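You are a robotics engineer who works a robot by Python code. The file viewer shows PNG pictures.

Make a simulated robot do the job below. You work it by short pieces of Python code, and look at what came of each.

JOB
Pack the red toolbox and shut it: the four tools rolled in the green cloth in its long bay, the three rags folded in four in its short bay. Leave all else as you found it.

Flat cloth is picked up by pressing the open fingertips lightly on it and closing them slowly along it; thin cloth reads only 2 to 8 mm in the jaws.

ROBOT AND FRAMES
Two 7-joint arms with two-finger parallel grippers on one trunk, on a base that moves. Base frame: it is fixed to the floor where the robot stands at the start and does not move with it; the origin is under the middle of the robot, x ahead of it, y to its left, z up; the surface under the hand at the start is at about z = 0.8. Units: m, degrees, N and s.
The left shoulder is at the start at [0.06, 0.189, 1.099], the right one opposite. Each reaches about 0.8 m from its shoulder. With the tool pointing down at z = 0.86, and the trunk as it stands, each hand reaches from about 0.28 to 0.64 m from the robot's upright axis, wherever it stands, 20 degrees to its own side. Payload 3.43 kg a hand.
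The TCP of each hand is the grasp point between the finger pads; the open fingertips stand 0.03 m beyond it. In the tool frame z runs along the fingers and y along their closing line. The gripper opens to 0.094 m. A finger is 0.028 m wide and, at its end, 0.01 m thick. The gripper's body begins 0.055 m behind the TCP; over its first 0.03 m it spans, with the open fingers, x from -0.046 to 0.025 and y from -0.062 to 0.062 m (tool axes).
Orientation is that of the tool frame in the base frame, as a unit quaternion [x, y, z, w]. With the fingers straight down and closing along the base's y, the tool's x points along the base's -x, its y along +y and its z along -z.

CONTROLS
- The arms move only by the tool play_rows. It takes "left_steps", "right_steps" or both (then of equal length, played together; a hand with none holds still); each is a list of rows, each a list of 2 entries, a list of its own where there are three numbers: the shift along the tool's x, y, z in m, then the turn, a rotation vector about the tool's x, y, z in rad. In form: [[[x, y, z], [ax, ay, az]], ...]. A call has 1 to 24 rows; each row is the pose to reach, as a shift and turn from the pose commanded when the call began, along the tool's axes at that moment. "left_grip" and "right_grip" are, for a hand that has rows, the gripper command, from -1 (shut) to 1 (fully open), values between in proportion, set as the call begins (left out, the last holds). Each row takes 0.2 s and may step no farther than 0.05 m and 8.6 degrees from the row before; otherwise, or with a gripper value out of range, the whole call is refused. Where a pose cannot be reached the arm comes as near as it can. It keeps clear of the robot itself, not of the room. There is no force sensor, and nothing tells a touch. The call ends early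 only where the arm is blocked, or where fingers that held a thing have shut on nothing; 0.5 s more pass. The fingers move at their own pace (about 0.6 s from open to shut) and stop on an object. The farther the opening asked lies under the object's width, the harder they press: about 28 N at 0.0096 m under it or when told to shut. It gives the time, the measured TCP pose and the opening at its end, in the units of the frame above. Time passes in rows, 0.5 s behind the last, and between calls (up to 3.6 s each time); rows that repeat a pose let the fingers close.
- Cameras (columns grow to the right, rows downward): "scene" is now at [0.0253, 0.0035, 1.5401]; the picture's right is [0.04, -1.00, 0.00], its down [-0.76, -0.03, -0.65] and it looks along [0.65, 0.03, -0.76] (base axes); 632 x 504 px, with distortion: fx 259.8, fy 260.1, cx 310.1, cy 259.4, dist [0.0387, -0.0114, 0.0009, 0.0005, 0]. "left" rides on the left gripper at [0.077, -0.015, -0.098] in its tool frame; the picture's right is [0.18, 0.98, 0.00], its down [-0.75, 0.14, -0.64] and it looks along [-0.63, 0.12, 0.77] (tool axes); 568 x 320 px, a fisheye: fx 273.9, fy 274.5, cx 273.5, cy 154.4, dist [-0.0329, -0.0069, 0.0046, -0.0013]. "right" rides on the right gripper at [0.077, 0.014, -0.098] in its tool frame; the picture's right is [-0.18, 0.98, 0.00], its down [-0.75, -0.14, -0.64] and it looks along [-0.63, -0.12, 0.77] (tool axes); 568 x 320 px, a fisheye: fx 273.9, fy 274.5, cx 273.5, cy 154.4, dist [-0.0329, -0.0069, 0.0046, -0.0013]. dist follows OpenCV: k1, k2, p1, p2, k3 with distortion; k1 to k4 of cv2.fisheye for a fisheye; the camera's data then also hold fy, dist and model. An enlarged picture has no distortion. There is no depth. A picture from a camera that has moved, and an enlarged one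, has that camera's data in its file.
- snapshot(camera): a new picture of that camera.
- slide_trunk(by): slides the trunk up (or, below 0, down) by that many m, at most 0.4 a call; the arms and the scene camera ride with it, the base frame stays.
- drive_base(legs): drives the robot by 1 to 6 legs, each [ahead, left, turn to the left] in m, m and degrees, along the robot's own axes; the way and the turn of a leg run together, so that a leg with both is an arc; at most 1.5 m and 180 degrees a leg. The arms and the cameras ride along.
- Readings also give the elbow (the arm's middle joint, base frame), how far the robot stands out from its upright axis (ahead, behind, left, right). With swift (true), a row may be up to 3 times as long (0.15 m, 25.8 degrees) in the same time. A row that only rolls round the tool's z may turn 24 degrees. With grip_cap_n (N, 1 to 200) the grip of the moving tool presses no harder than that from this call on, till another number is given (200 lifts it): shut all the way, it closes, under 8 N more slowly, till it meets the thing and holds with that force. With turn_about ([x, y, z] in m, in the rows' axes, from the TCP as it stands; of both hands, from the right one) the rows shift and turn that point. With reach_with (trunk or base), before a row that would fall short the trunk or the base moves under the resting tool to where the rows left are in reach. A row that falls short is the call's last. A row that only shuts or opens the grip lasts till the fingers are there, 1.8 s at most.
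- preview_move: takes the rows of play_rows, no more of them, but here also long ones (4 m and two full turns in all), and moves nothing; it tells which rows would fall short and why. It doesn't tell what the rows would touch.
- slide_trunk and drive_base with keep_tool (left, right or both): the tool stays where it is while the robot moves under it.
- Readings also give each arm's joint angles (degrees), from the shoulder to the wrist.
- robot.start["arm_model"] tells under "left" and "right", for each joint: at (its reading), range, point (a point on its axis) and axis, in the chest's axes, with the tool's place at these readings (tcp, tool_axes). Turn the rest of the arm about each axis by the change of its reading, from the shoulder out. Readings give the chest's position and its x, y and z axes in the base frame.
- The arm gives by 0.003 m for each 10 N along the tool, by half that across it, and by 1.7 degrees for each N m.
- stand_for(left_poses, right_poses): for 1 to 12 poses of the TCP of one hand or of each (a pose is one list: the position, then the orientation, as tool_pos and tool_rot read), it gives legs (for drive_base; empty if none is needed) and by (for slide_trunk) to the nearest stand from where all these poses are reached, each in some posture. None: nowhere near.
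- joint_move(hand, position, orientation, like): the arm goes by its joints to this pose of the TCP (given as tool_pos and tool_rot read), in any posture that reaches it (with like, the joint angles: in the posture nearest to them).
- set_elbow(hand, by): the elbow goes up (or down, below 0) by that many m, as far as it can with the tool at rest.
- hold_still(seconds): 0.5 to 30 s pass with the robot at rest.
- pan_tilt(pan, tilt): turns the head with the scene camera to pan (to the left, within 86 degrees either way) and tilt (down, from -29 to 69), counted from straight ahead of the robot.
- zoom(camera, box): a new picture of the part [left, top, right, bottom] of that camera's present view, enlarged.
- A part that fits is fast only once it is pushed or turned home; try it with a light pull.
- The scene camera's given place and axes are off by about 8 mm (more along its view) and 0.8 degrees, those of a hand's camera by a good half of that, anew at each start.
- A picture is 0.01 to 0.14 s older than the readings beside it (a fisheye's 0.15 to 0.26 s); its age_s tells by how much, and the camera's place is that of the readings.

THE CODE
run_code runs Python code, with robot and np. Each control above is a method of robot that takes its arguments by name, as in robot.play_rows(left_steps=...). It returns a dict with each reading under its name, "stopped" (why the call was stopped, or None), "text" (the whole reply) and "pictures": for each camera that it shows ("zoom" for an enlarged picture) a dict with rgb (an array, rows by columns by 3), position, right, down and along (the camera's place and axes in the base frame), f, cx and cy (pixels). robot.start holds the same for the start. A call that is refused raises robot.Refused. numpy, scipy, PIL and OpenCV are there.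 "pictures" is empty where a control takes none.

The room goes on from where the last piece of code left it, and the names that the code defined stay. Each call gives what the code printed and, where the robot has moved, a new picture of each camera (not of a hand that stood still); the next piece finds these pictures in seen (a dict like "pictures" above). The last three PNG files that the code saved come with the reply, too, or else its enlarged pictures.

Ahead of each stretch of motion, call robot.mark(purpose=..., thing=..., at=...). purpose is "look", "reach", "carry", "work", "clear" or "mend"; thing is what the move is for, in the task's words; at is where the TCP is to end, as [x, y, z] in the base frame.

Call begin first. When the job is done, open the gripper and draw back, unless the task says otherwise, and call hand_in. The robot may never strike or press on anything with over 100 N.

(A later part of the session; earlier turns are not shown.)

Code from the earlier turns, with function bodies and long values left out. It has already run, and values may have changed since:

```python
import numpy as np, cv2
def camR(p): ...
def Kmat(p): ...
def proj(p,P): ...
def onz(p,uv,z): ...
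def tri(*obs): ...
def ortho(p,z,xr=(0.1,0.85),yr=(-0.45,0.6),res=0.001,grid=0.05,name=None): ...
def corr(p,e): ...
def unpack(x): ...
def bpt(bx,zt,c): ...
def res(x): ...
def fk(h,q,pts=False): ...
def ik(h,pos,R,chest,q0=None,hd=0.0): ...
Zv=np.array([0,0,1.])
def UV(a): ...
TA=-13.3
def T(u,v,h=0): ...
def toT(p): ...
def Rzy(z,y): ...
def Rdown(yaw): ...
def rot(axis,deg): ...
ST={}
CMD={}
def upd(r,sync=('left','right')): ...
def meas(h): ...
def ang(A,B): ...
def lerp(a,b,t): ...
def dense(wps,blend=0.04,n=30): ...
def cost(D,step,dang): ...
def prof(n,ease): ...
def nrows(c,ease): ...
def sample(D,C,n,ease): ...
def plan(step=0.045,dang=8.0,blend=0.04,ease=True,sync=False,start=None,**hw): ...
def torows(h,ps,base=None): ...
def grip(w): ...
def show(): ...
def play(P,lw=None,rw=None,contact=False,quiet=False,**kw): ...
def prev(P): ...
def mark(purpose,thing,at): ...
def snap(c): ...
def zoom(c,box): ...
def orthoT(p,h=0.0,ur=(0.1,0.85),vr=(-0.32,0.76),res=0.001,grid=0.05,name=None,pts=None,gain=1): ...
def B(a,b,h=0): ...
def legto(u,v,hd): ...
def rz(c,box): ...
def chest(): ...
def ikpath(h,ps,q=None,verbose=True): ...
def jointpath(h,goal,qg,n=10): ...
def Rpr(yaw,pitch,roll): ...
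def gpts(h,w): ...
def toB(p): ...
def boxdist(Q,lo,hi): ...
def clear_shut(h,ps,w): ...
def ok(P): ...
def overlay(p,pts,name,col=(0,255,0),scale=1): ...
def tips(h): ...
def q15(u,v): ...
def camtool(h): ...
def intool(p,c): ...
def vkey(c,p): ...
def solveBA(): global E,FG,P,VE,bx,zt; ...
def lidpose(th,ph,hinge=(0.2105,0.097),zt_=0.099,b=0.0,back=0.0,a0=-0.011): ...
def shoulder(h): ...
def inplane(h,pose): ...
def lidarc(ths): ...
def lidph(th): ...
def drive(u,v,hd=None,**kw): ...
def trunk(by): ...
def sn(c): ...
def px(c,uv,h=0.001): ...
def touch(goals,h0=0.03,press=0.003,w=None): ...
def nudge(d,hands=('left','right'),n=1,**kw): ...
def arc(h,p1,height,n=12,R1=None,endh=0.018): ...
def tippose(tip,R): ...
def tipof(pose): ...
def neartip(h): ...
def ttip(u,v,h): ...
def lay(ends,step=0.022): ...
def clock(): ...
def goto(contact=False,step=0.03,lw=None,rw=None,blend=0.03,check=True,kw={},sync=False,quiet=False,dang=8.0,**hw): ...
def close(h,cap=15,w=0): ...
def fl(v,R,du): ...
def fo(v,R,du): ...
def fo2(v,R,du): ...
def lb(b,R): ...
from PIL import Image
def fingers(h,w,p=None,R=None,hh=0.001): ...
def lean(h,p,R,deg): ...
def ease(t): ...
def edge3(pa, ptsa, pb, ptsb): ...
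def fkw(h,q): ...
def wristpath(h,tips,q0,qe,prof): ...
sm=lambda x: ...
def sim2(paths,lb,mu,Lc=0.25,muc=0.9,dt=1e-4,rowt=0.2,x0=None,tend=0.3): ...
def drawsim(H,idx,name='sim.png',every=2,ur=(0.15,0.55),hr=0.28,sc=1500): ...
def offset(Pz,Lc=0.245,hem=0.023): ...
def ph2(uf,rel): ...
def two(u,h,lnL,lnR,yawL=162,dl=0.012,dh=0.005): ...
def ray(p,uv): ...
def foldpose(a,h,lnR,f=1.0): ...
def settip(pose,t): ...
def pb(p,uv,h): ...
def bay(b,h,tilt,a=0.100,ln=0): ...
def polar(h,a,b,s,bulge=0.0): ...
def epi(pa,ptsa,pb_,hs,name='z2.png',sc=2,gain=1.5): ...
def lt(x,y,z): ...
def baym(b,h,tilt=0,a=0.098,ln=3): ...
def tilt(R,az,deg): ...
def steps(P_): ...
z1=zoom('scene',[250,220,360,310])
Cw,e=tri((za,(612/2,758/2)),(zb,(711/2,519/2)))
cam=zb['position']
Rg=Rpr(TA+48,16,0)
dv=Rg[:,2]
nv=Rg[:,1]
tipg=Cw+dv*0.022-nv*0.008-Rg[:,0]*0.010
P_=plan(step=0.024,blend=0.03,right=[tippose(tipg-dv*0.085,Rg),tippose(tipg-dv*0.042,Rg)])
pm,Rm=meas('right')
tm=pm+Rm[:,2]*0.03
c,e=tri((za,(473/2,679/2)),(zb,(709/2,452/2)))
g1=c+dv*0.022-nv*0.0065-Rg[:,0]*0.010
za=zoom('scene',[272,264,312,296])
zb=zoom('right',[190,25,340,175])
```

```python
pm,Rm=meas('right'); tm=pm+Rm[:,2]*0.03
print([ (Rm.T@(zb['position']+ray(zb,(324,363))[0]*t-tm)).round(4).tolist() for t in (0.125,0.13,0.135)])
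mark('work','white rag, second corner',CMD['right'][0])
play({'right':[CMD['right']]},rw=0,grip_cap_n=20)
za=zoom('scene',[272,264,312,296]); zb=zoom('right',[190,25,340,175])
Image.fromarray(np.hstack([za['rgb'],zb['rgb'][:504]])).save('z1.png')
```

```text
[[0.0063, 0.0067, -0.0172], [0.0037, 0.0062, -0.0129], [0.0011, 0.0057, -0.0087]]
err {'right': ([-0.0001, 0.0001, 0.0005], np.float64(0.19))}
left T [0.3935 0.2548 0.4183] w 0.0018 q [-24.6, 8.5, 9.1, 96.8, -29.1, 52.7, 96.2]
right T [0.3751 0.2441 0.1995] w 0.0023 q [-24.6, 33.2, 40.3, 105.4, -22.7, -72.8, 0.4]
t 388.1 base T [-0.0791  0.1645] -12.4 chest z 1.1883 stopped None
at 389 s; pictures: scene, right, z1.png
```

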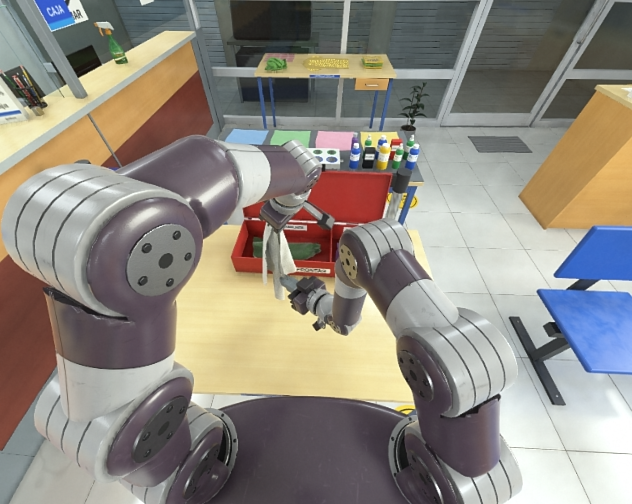

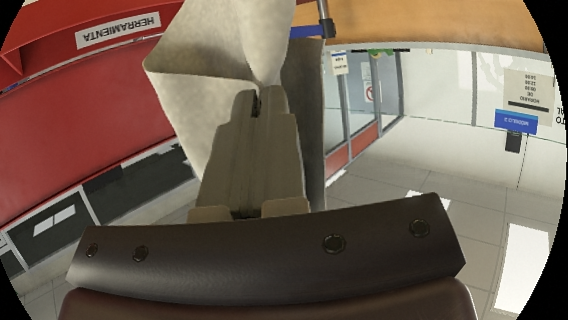

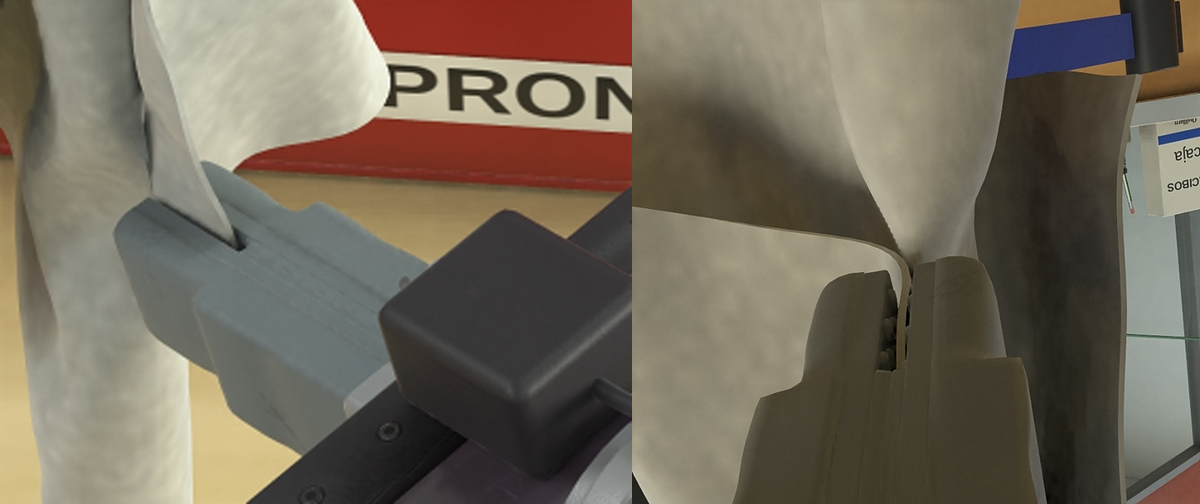

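```python
p0,R0=CMD['right']; d=-dv*0.022-nv*0.016+Zv*0.002
mark('work','white rag, spread out',p0+d)
play({'right':[(p0+d*0.4,R0),(p0+d,R0)]})
za=zoom('scene',[272,264,312,296]); zb=zoom('right',[190,25,340,175])
Image.fromarray(np.hstack([za['rgb'],zb['rgb'][:504]])).save('z1.png')
```

```text
err {'right': ([0.0001, -0.0007, -0.0002], np.float64(0.11))}
left T [0.3934 0.2549 0.4181] w 0.0018 q [-24.6, 8.5, 9.1, 96.8, -29.2, 52.8, 96.2]
right T [0.3731 0.217  0.2074] w 0.0023 q [-19.7, 30.6, 41.1, 108.4, -27.5, -73.8, -0.1]
t 389.5 base T [-0.0791  0.1645] -12.4 chest z 1.1883 stopped None
at 390 s; pictures: scene, right, z1.png
```

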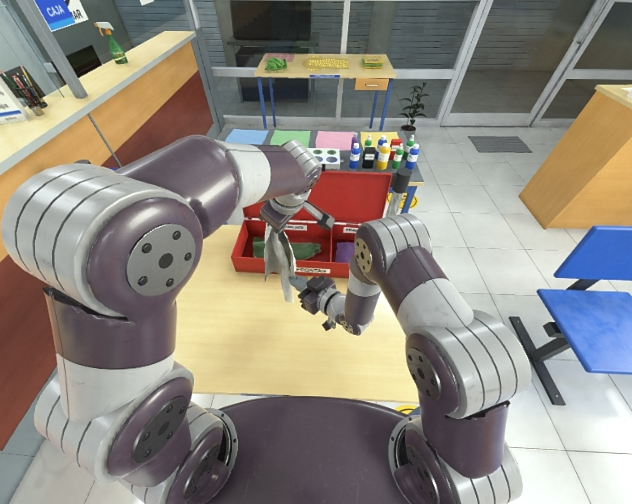

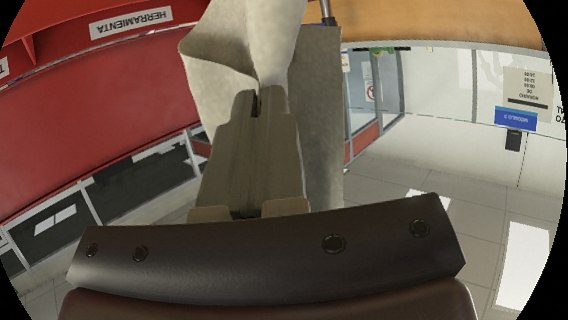

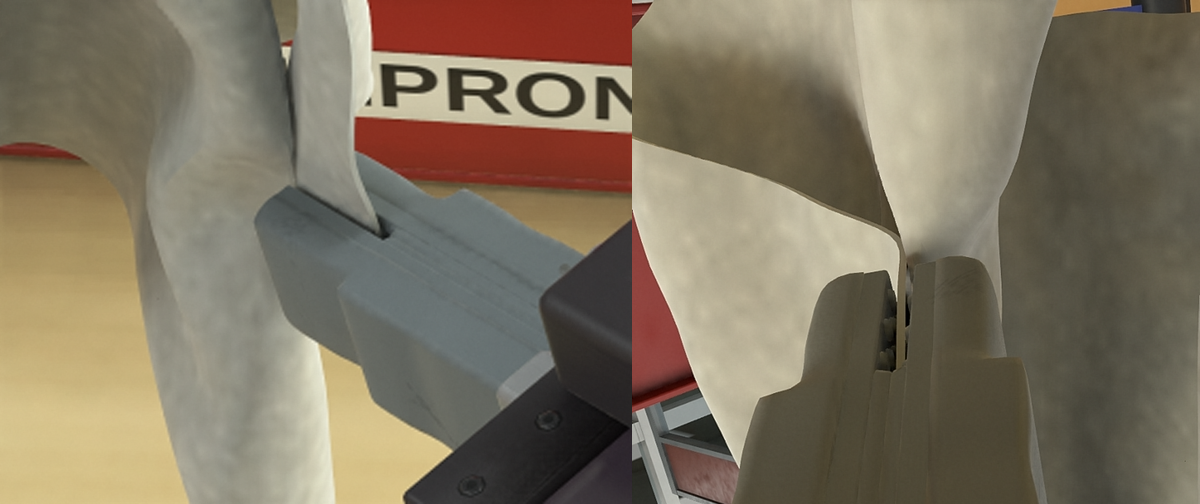

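```python
p0,R0=CMD['right']; p1=p0+dv*0.018-nv*0.003
mark('mend','white rag, second corner',p1)
play({'right':[(p0+dv*0.008-nv*0.001,R0),(p1,R0)]},quiet=True)
play({'right':[(p1-nv*0.004,R0)]},rw=0.012,quiet=True); print(ST['right_width'])
za=zoom('scene',[272,264,312,296]); zb=zoom('right',[190,25,340,175])
Image.fromarray(np.hstack([za['rgb'],zb['rgb'][:504]])).save('z1.png')
```

```text
0.0124
at 394 s; pictures: scene, right, z1.png
```

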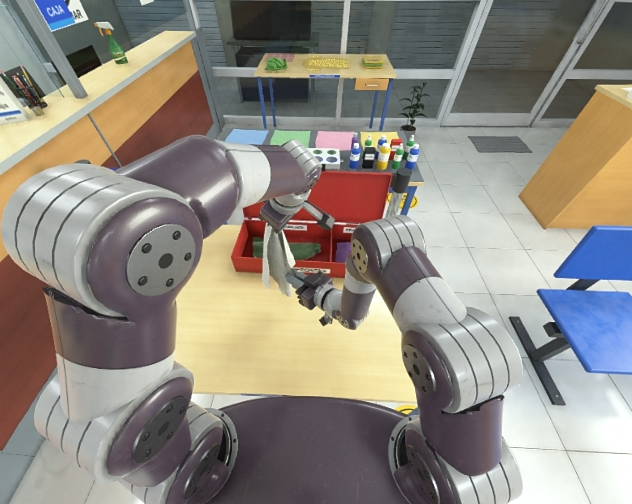

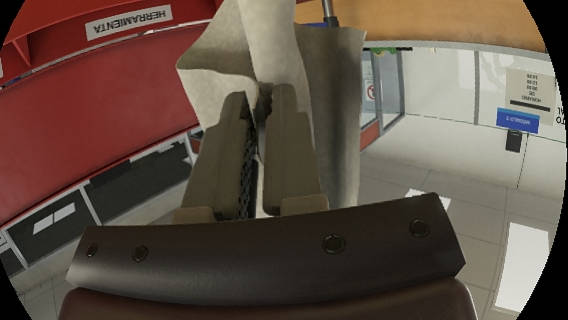

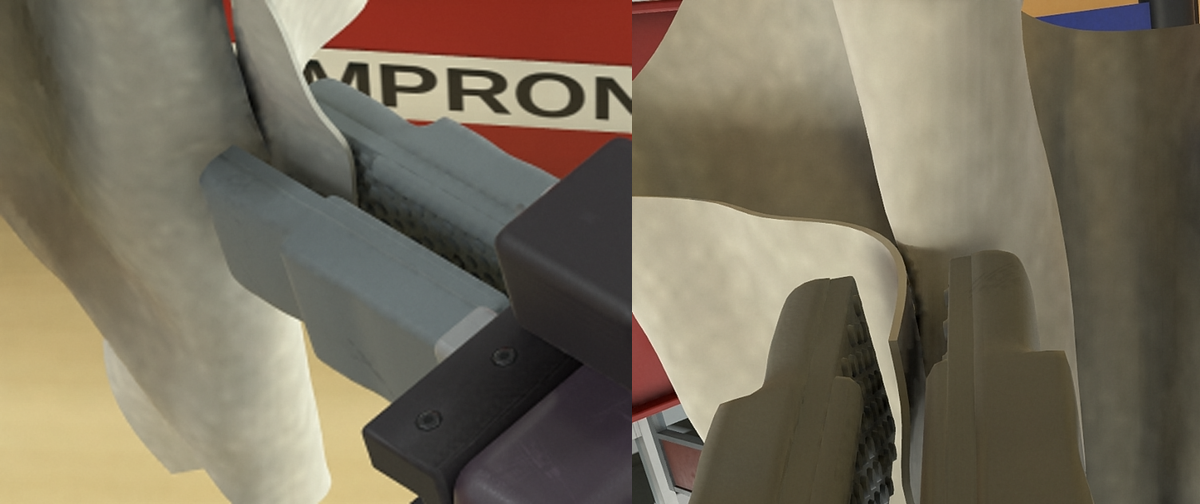

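```python
def intips(h,pic,uv,y=0.0):
    pm,Rm=meas(h); tm=pm+Rm[:,2]*0.03; o=Rm.T@(pic['position']-tm); d=Rm.T@ray(pic,uv)[0]
    return [(o+d*(x-o[0])/d[0]).round(4).tolist() for x in (0.004,0.008,0.012)]
print(intips('right',zb,(261,340)))
p0,R0=CMD['right']
play({'right':[(p0-dv*0.005+nv*0.002,R0)]},quiet=True)
za=zoom('scene',[276,268,304,290]); zb=zoom('right',[215,55,305,145])
Image.fromarray(np.hstack([za['rgb'],zb['rgb'][:504]])).resize((1800,756),Image.LANCZOS).save('z1.png')
```

```text
[[0.004, -0.0036, -0.0033], [0.008, -0.0023, -0.0104], [0.012, -0.0009, -0.0175]]
at 396 s; pictures: scene, right, z1.png
```

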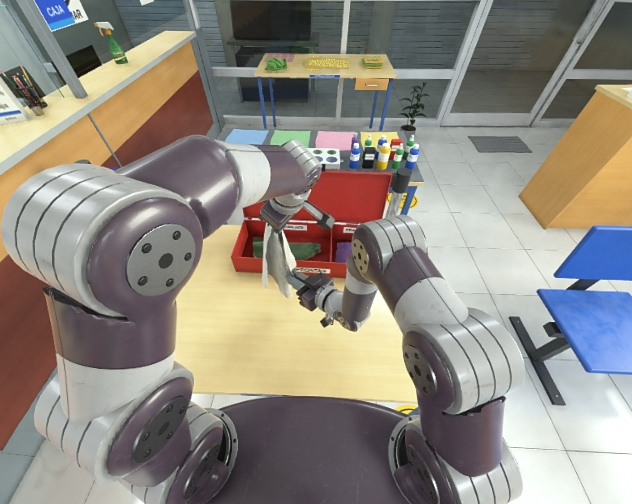

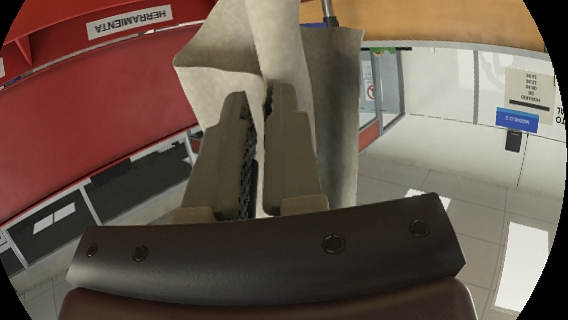

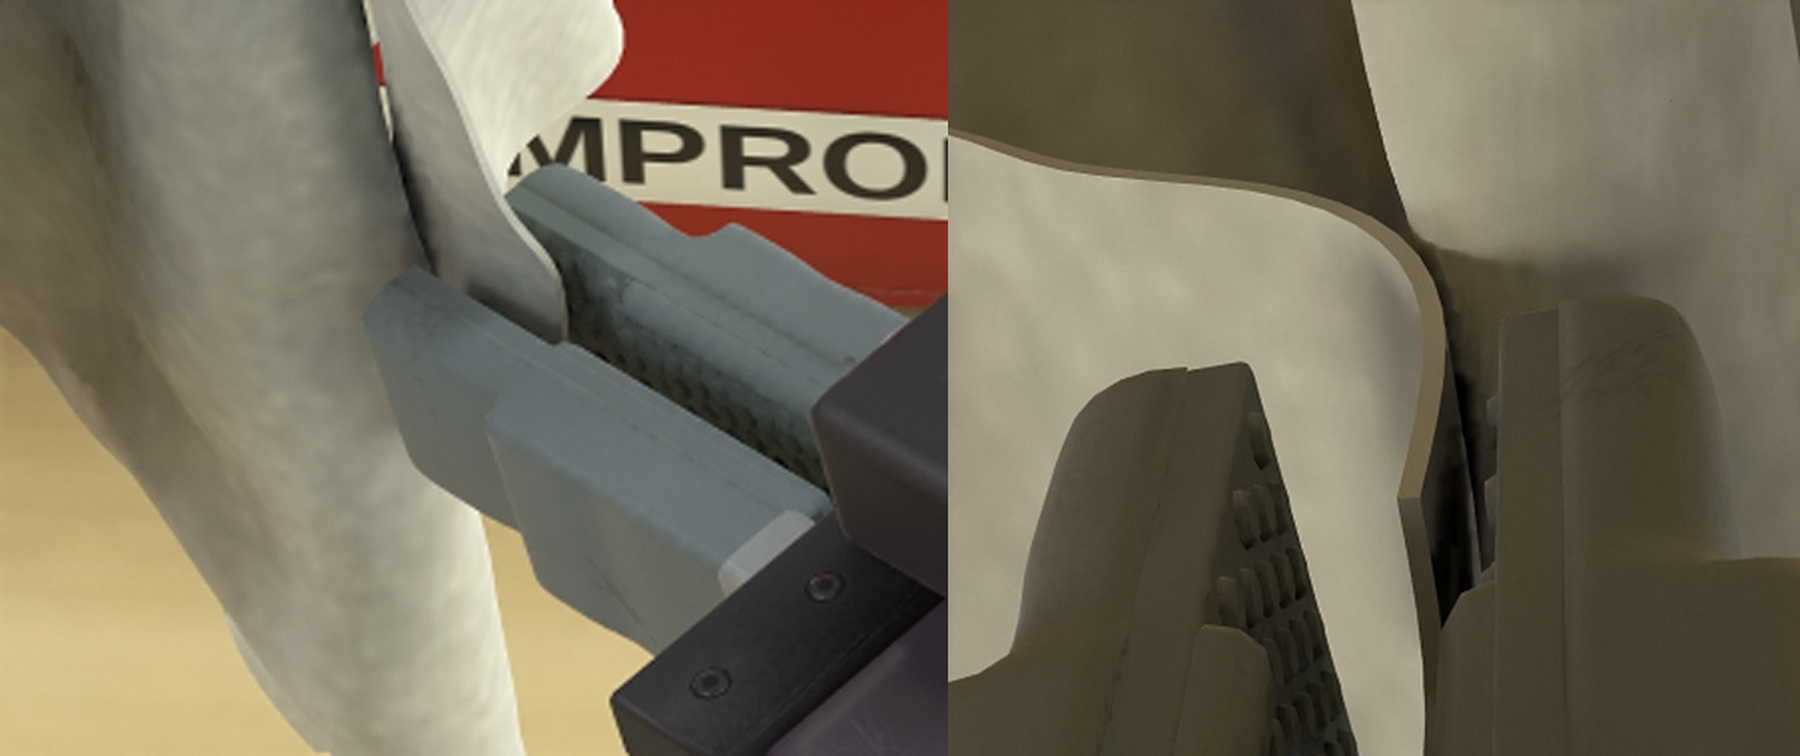

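```python
p0,R0=CMD['right']; p1=p0-dv*0.003+nv*0.006
mark('work','white rag, second corner',p1)
play({'right':[(p1,R0),(p1,R0),(p1,R0)]},rw=0,grip_cap_n=6,quiet=True); print(ST['right_width'])
p2=p1-dv*0.02-nv*0.012
play({'right':[(p1-dv*0.006-nv*0.002,R0),(p2,R0)]},grip_cap_n=20,quiet=True); print(ST['right_width'])
za=zoom('scene',[272,264,312,296]); zb=zoom('right',[190,25,340,175])
Image.fromarray(np.hstack([za['rgb'],zb['rgb'][:504]])).resize((1800,756),Image.LANCZOS).save('z1.png')
```

```text
0.0018
0.0021
at 399 s; pictures: scene, right, z1.png
```

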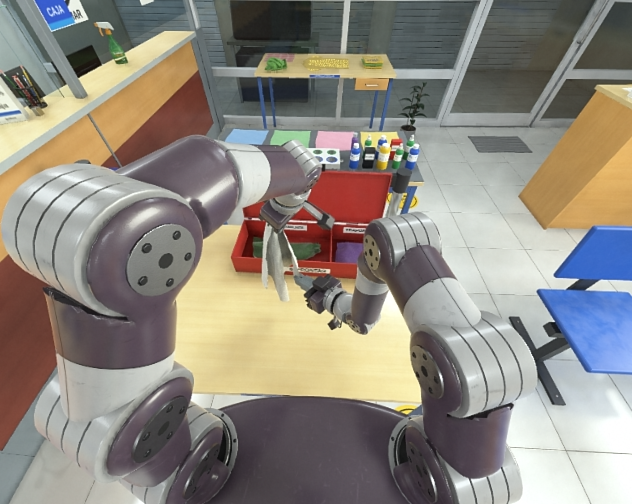

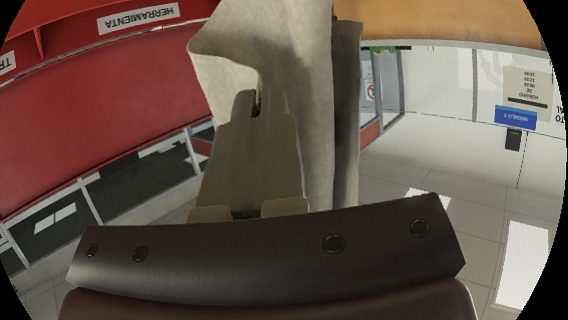

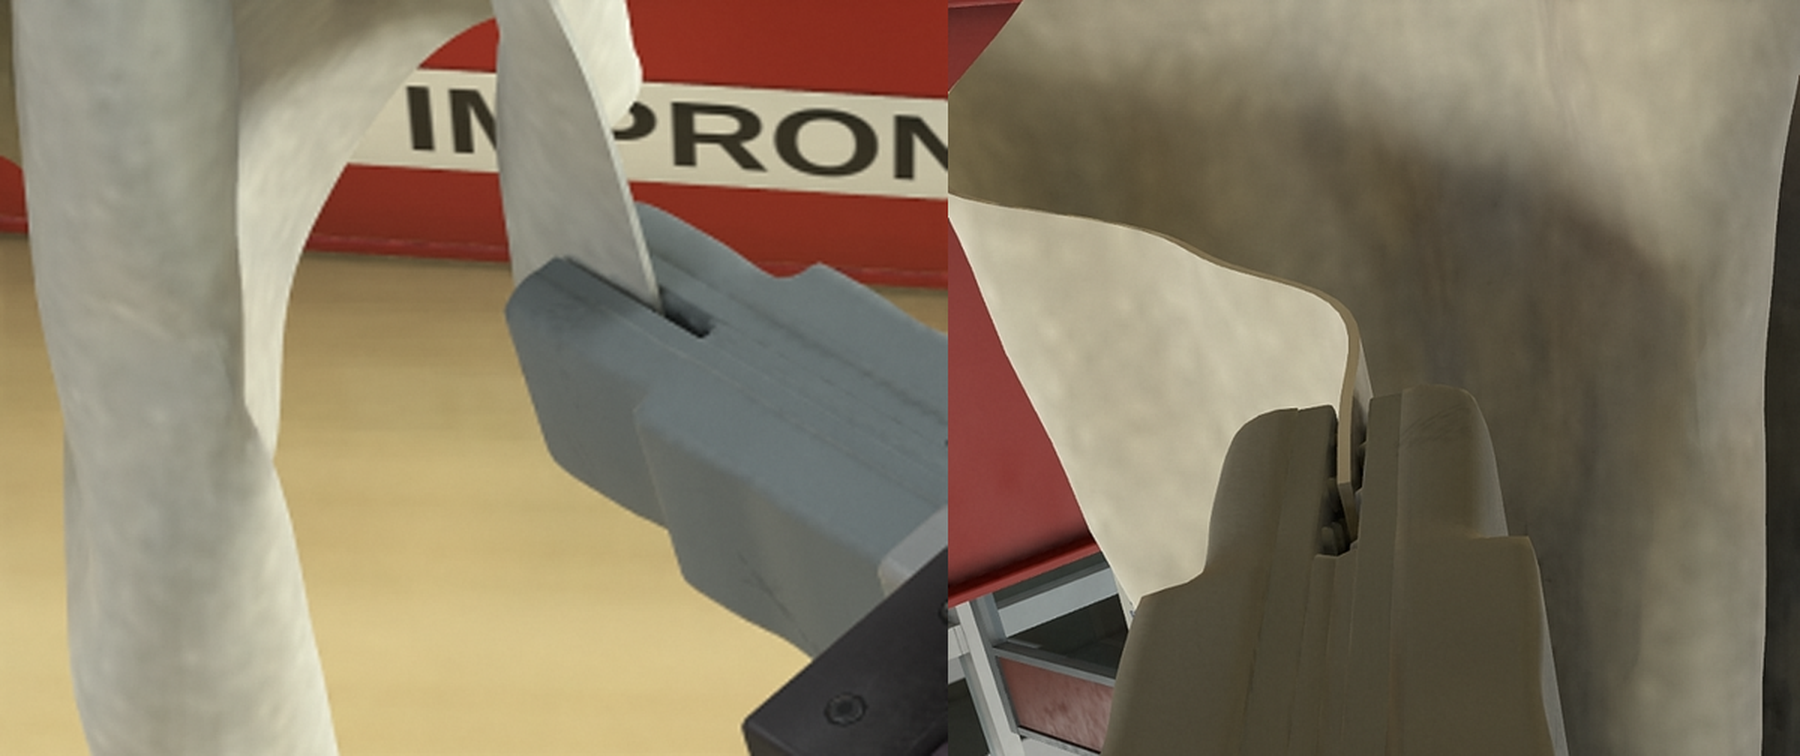

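```python
ch,hd=chest(); Rc=rot(Zv,hd)
tl0=tipof(CMD['left']); tr0=tipof(CMD['right'])
tl1=T(0.44,0.325,0.322); tr1=T(0.44,0.325-0.238,0.324)
RL1=lean('left',tl1,Rdown(-90),14); RR1=lean('right',tr1,Rdown(90),14)
qeR,e,ea=ik('right',*tippose(tr1,RR1),ch,[-10,10,15,100,0,40,-80],hd); print(qeR.round(),e,ea)
qeL,e,ea=ik('left',*tippose(tl1,RL1),ch,[-10,10,15,100,0,40,-80],hd); print(qeL.round(),e,ea)
n=24; S=[0.75*(i/n)+0.25*(0.5-0.5*np.cos(np.pi*i/n)) for i in range(1,n+1)]
d0=tr0-tl0; d1=tr1-tl1; om=np.arccos(d0@d1/np.linalg.norm(d0)/np.linalg.norm(d1)); print(np.linalg.norm(d0))
TL=[]
for s in S:
    t=tl0+(tl1-tl0)*s; t[2]=tl0[2]+(tl1[2]-tl0[2])*s**2.6; TL.append(t)
TR=[]
for s,tl in zip(S,TL):
    d=(np.sin((1-s)*om)*d0/np.linalg.norm(d0)+np.sin(s*om)*d1/np.linalg.norm(d1))/np.sin(om)
    TR.append(tl+d*(np.linalg.norm(d0)+(np.linalg.norm(d1)-np.linalg.norm(d0))*s**2.5-0.006*np.sin(np.pi*s)))
WR=wristpath('right',TR,ST['right_joint angles'],qeR,[(sm(s/0.7),s,s) for s in S])
WL=wristpath('left',TL,ST['left_joint angles'],qeL,[(s,s,s) for s in S])
P_={'left':[w[0] for w in WL],'right':[w[0] for w in WR]}
P_['left'][-1]=tippose(tl1,RL1); P_['right'][-1]=tippose(tr1,RR1)
steps(P_)
if ok(P_):
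    mark('work','white rag, spread out',P_['right'][-1][0])
    play(P_)
```

```text
[-13.  19.  11.  89.   0.  47. -76.] 5.293057399684058e-05 9.477624824028415e-06
[ -4.  17.  12.  91.   0.  46. -87.] 4.654280330525014e-05 9.03820049740016e-06
0.1948810931153253
left 24 max turn 7.0 max step 0.006
right 24 max turn 4.4 max step 0.009
err {'left': ([-0.0001, 0.0002, -0.0], np.float64(0.36)), 'right': ([-0.0002, 0.0, -0.0006], np.float64(0.3))}
left T [0.4326 0.3256 0.3511] w 0.0018 q [-4.1, 18.6, 8.4, 93.6, -0.4, 45.1, -86.3]
right T [0.4328 0.0853 0.3525] w 0.0021 q [-13.1, 20.9, 6.6, 92.1, 0.2, 46.1, -76.1]
t 406.3 base T [-0.0791  0.1645] -12.4 chest z 1.1884 stopped None
at 407 s; pictures: scene, right, left
```

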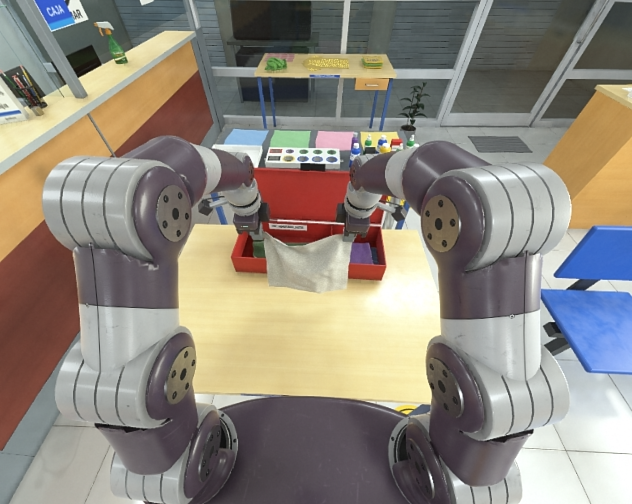

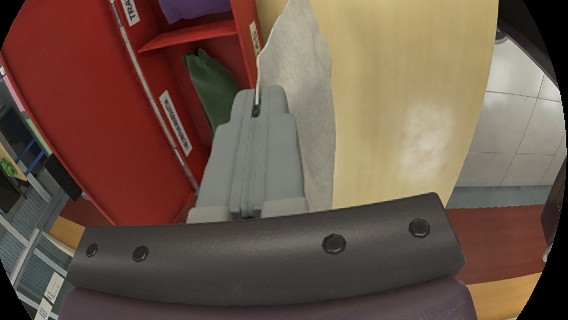

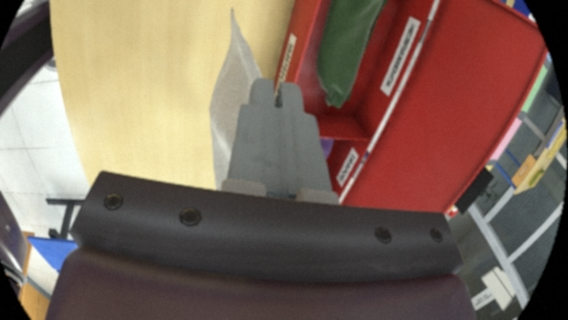

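```python
z1=zoom('scene',[230,200,380,320]); Image.fromarray(z1['rgb']).resize((1264,1008),Image.LANCZOS).save('z1.png')
pr=snap('right'); pl=snap('left')
Image.fromarray(np.vstack([pl['rgb'],pr['rgb']])).resize((1136,1280),Image.LANCZOS).save('l.png')
```

```text
at 407 s; pictures: z1.png, l.png
```

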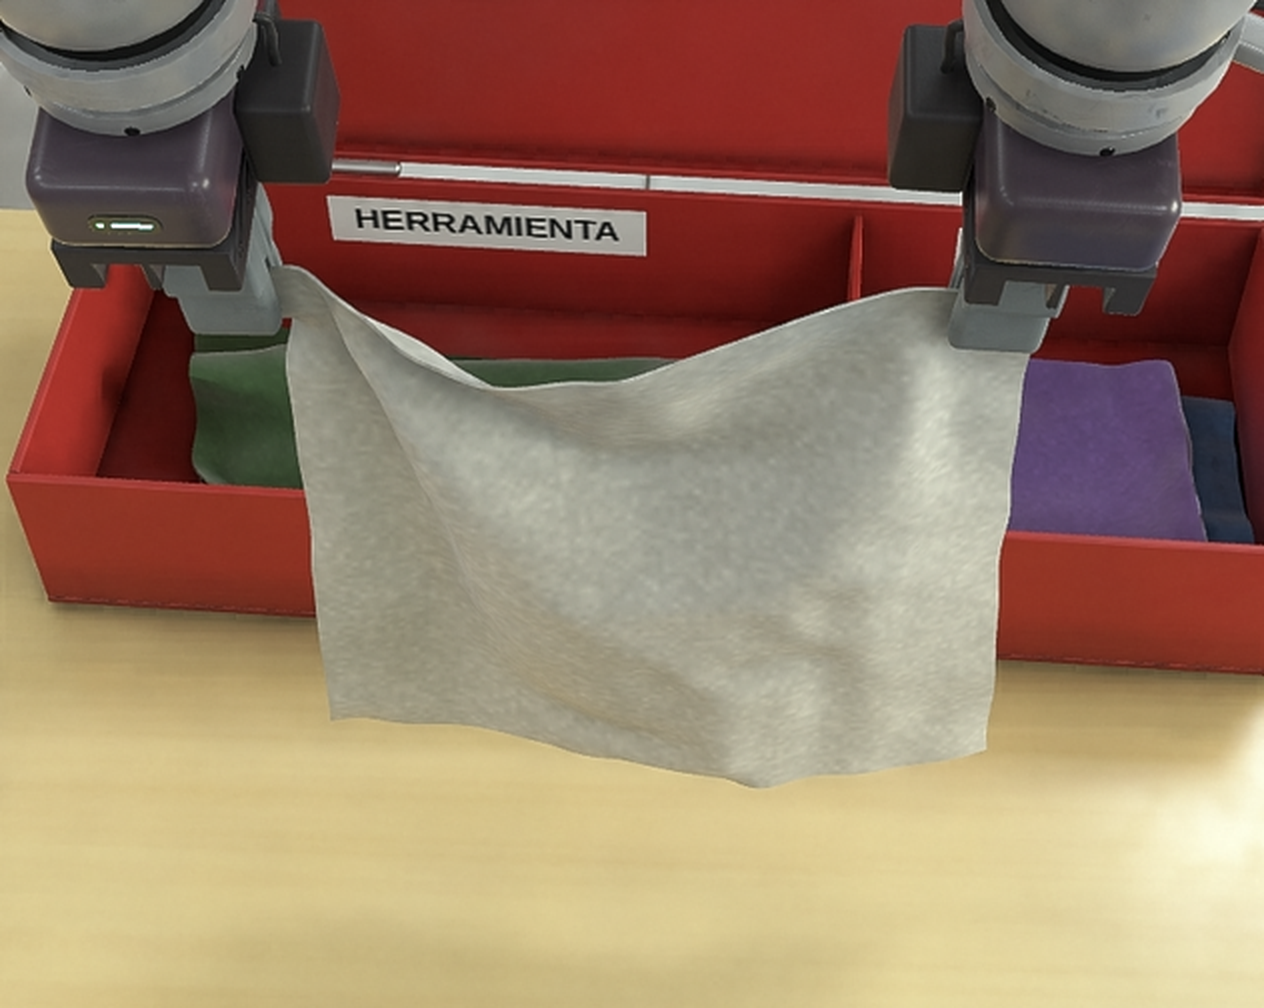

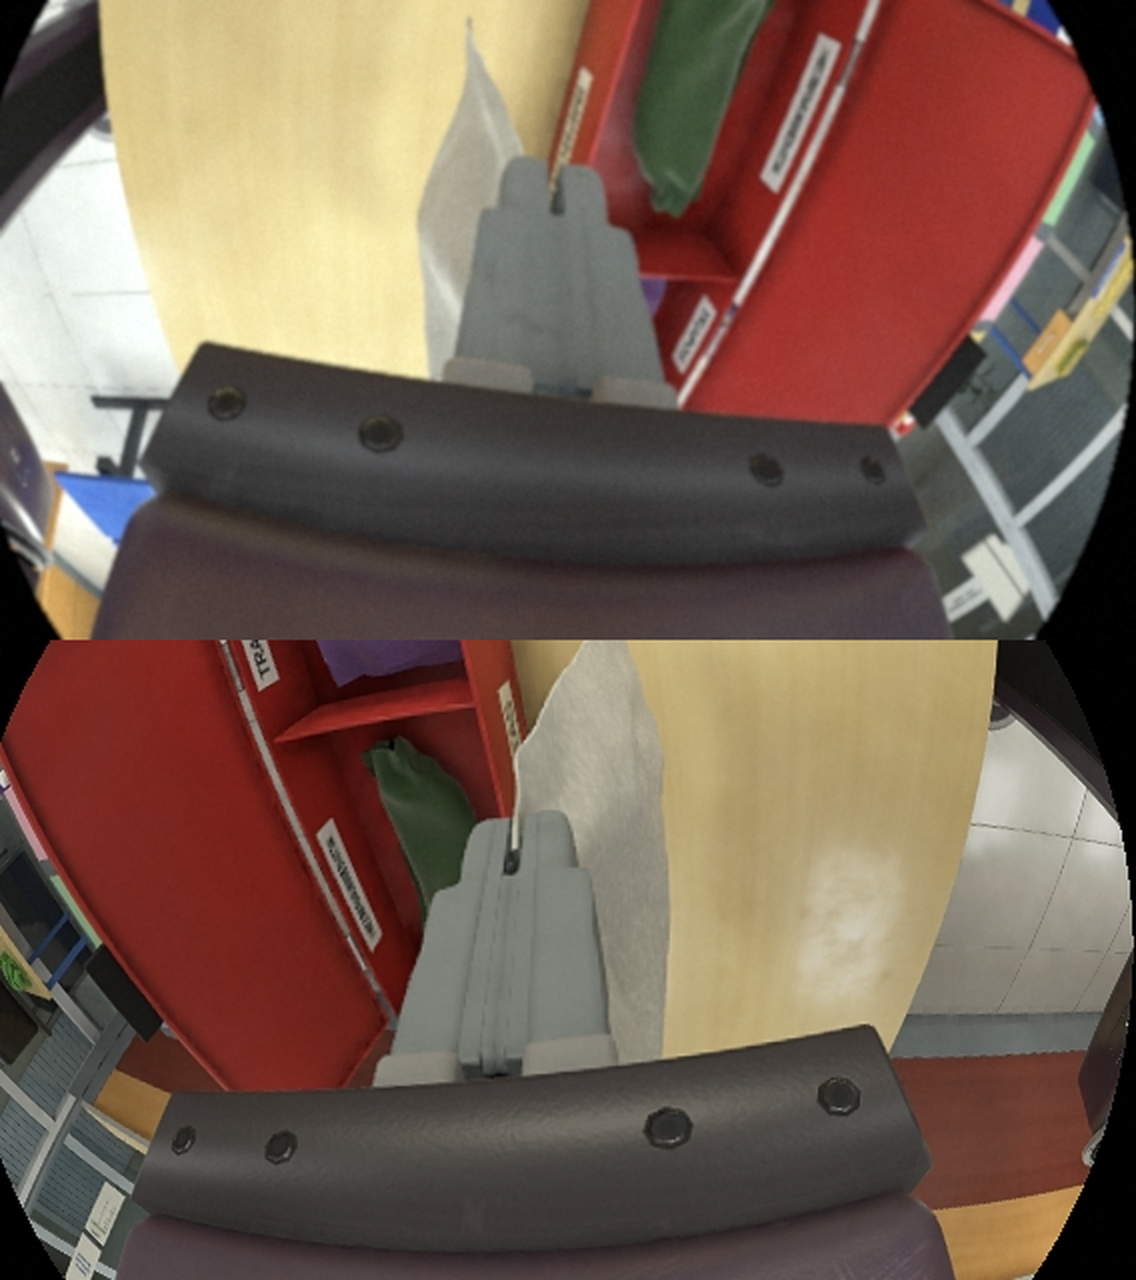

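```python
za=zoom('scene',[245,222,285,254]); zb=zoom('scene',[330,222,370,254])
Image.fromarray(np.hstack([za['rgb'],zb['rgb']])).save('z1.png')
zc=zoom('left',[240,55,320,135]); zd=zoom('right',[215,60,295,140])
Image.fromarray(np.hstack([zc['rgb'],zd['rgb']])).save('z2.png')
c,e=tri((z1,(330/2,719/2)),(pl,(468/2,19/2))); print('bottom left',toT(c).round(4),e); hb=toT(c)[2]
for hh in (hb,hb-0.01): print('bottom right',px(z1,(986/2,749/2),hh).round(4),'mid',px(z1,(760/2,787/2),hh).round(4))
print(toT(tipof(meas('left'))),toT(tipof(meas('right'))))
# length of the top edge, taken in the upright plane through both grips
top=[(277,270),(300,268),(330,290),(380,322),(430,352),(490,386),(540,390),(620,383),(700,358),(780,328),(850,301),(910,288),(958,291)]
def onu(p,uv,u):
    d=ray(p,uv)[0]; o=toT(p['position']); dd=toT(p['position']+d)-o; return o+dd*(u-o[0])/dd[0]
Q=np.array([onu(z1,(a/2,b/2),0.438) for a,b in top]); print(Q.round(3)); print(np.linalg.norm(np.diff(Q,axis=0),axis=1).sum(),np.linalg.norm(Q[0]-Q[-1]))
```

```text
bottom left [0.4458 0.3277 0.0765] [0.0008, 0.0008]
bottom right [0.4422 0.0616 0.0765] mid [0.4202 0.1524 0.0765]
bottom right [0.4489 0.0602 0.0665] mid [0.4266 0.1523 0.0665]
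[0.44   0.3253 0.322 ] [0.4399 0.0871 0.3234]
[[0.438 0.312 0.338]
 [0.438 0.305 0.339]
 [0.438 0.297 0.33 ]
 [0.438 0.282 0.316]
 [0.438 0.267 0.303]
 [0.438 0.248 0.287]
 [0.438 0.232 0.286]
 [0.438 0.205 0.291]
 [0.438 0.179 0.304]
 [0.438 0.154 0.319]
 [0.438 0.132 0.332]
 [0.438 0.114 0.338]
 [0.438 0.099 0.338]]
0.24606341490413347 0.2134173053769437
at 407 s; pictures: z1.png, z2.png
```

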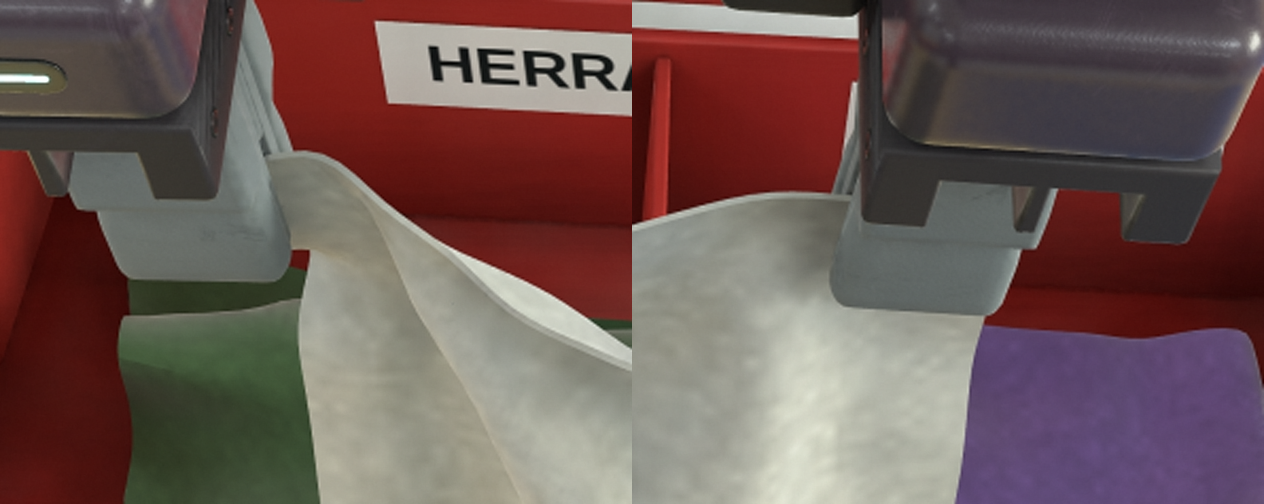

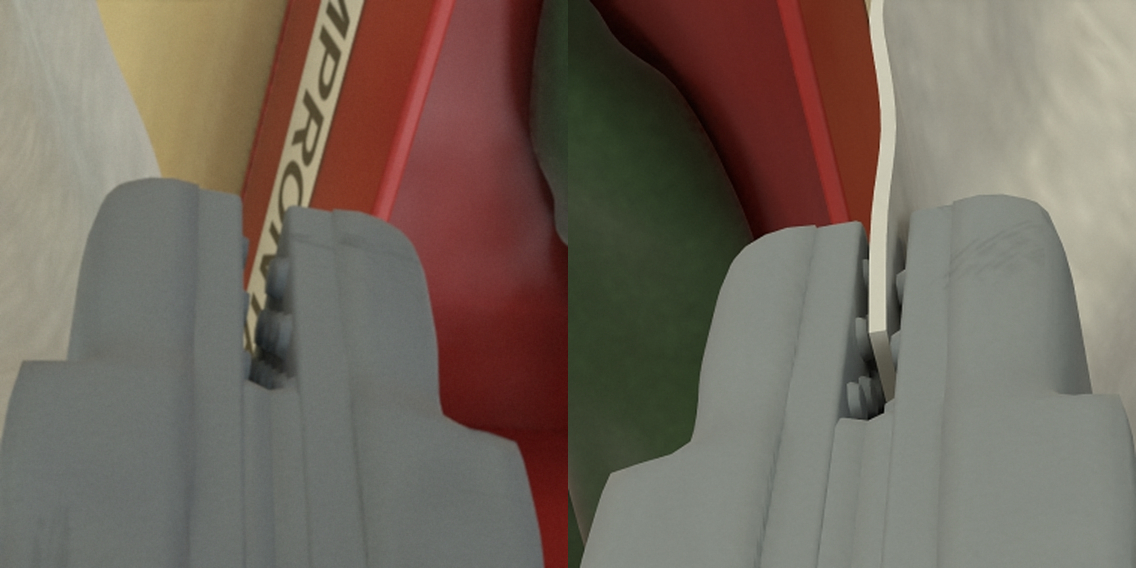

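```python
Lc=0.258
def two(u,h,ln,vl,vr,dh=-0.006):
    a=T(u,vl,h+dh); b=T(u,vr,h)
    return tippose(a,lean('left',a,Rdown(-90),ln)), tippose(b,lean('right',b,Rdown(90),ln))
L=[];Rr=[]
for u,h,f in [(0.444,0.314,0.2),(0.451,0.30,0.55),(0.457,0.285,0.85),(0.459,0.27,1.0)]:
    a,b=two(u,h,14,0.325+0.009*f,0.087-0.010*f,dh=-0.002-0.004*f); L.append(a); Rr.append(b)
pp=[(0.447,Lc+0.002),(0.426,Lc-0.005),(0.402,Lc-0.013),(0.378,Lc-0.023),(0.354,Lc-0.037),(0.329,Lc-0.054),(0.304,Lc-0.073),(0.281,Lc-0.093),(0.26,Lc-0.111),(0.247,Lc-0.121),(0.242,Lc-0.125)]
for i,(u,h) in enumerate(pp):
    f=i/(len(pp)-1); a,b=two(u,h,14-6*f,0.334,0.077); L.append(a); Rr.append(b)
P_={'left':L,'right':Rr}
if ok(P_):
    mark('work','white rag, first fold',Rr[-1][0])
    play(P_)
    z1=zoom('scene',[225,260,385,380]); 
    orthoT(z1,0.001,ur=(0.2,0.5),vr=(0.0,0.40),res=0.0004,grid=0.02,name='o1.png')
    pr=snap('right'); pl=snap('left')
    Image.fromarray(np.vstack([pl['rgb'],pr['rgb']])).resize((1136,1280),Image.LANCZOS).save('l.png')
```

```text
err {'left': ([-0.0007, -0.0019, 0.0006], np.float64(0.43)), 'right': ([0.0004, -0.0013, -0.0004], np.float64(0.38))}
left T [0.2376 0.3323 0.1573] w 0.0018 q [-4.9, 6.9, 41.0, 123.9, 3.5, 0.4, -89.0]
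right T [0.2388 0.0743 0.1623] w 0.0021 q [-20.5, 14.2, 30.0, 127.9, -1.6, -0.5, -67.3]
t 410.9 base T [-0.0791  0.1645] -12.4 chest z 1.1915 stopped None
at 411 s; pictures: scene, right, left, o1.png, l.png
```

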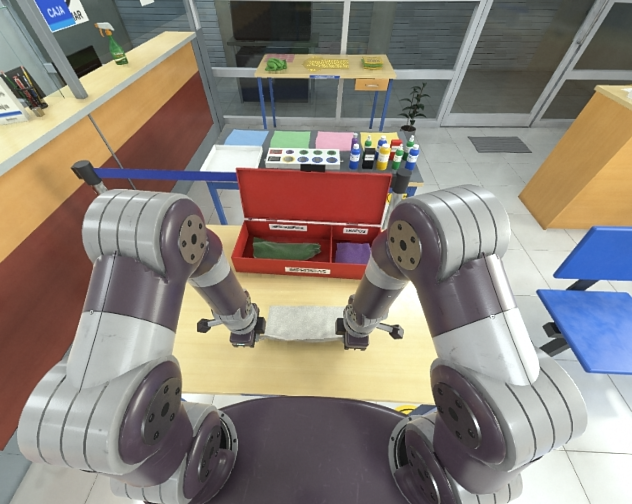

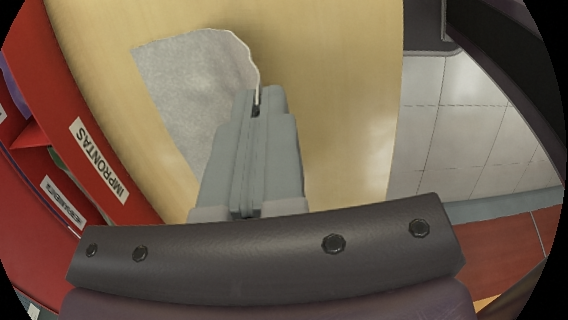

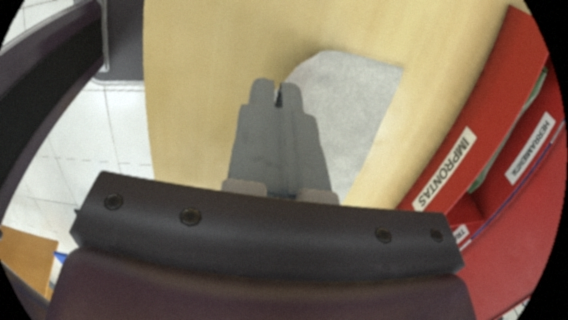

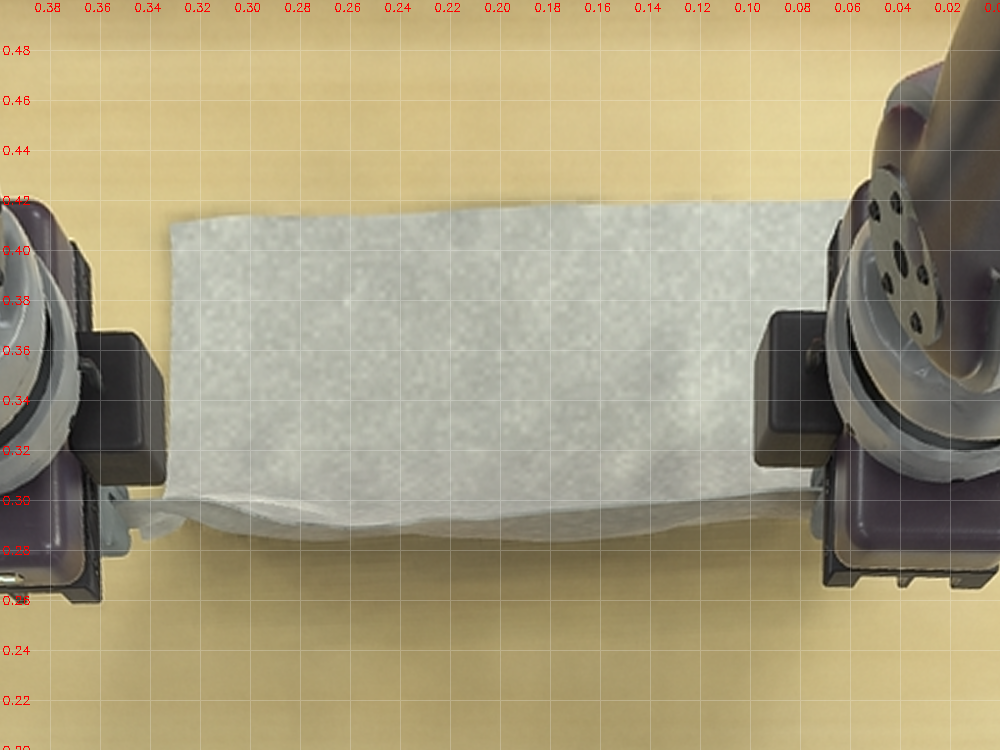

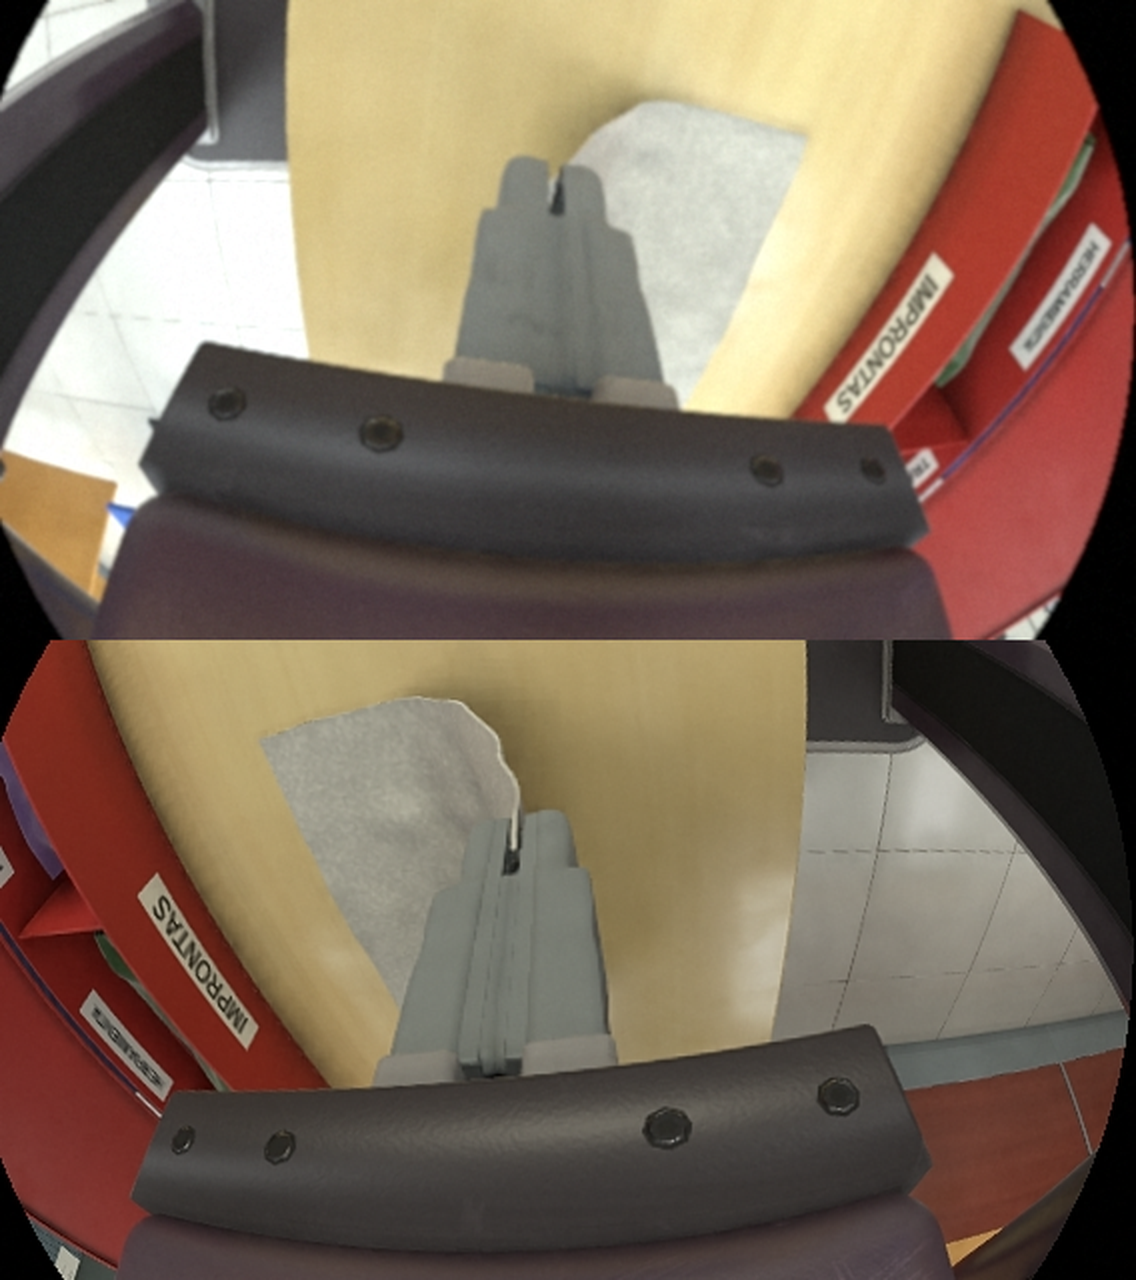

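```python
import inspect
show()
for h in ('left','right'):
    print(h, toT(tipof(CMD[h])).round(4))
s=snap('scene')
print(type(s), s.keys() if isinstance(s,dict) else None)
c=[proj(s,T(u,v,0)) for u,v in [(0.2,0.4),(0.2,0.0),(0.45,0.4),(0.45,0.0)]]
print(np.round(c))
from PIL import Image
Image.fromarray(s['rgb']).save('s.png')
Image.fromarray(snap('left')['rgb']).resize((1136,640)).save('l.png')
Image.fromarray(snap('right')['rgb']).resize((1136,640)).save('r.png')
```

```text
left T [0.2376 0.3323 0.1573] w 0.0018 q [-4.9, 6.9, 41.0, 123.9, 3.5, 0.4, -89.0]
right T [0.2388 0.0743 0.1623] w 0.0021 q [-20.5, 14.2, 30.0, 127.9, -1.6, -0.5, -67.3]
t 410.9 base T [-0.0791  0.1645] -12.4 chest z 1.1915 stopped None
left [0.2416 0.3319 0.1276]
right [0.2429 0.0759 0.1326]
<class 'dict'> dict_keys(['position', 'right', 'down', 'along', 'f', 'cx', 'cy', 'fy', 'dist', 'model', 'age_s', 'rgb'])
[[237. 366.]
 [369. 372.]
 [253. 296.]
 [362. 300.]]
at 411 s; pictures: s.png, l.png, r.png
```

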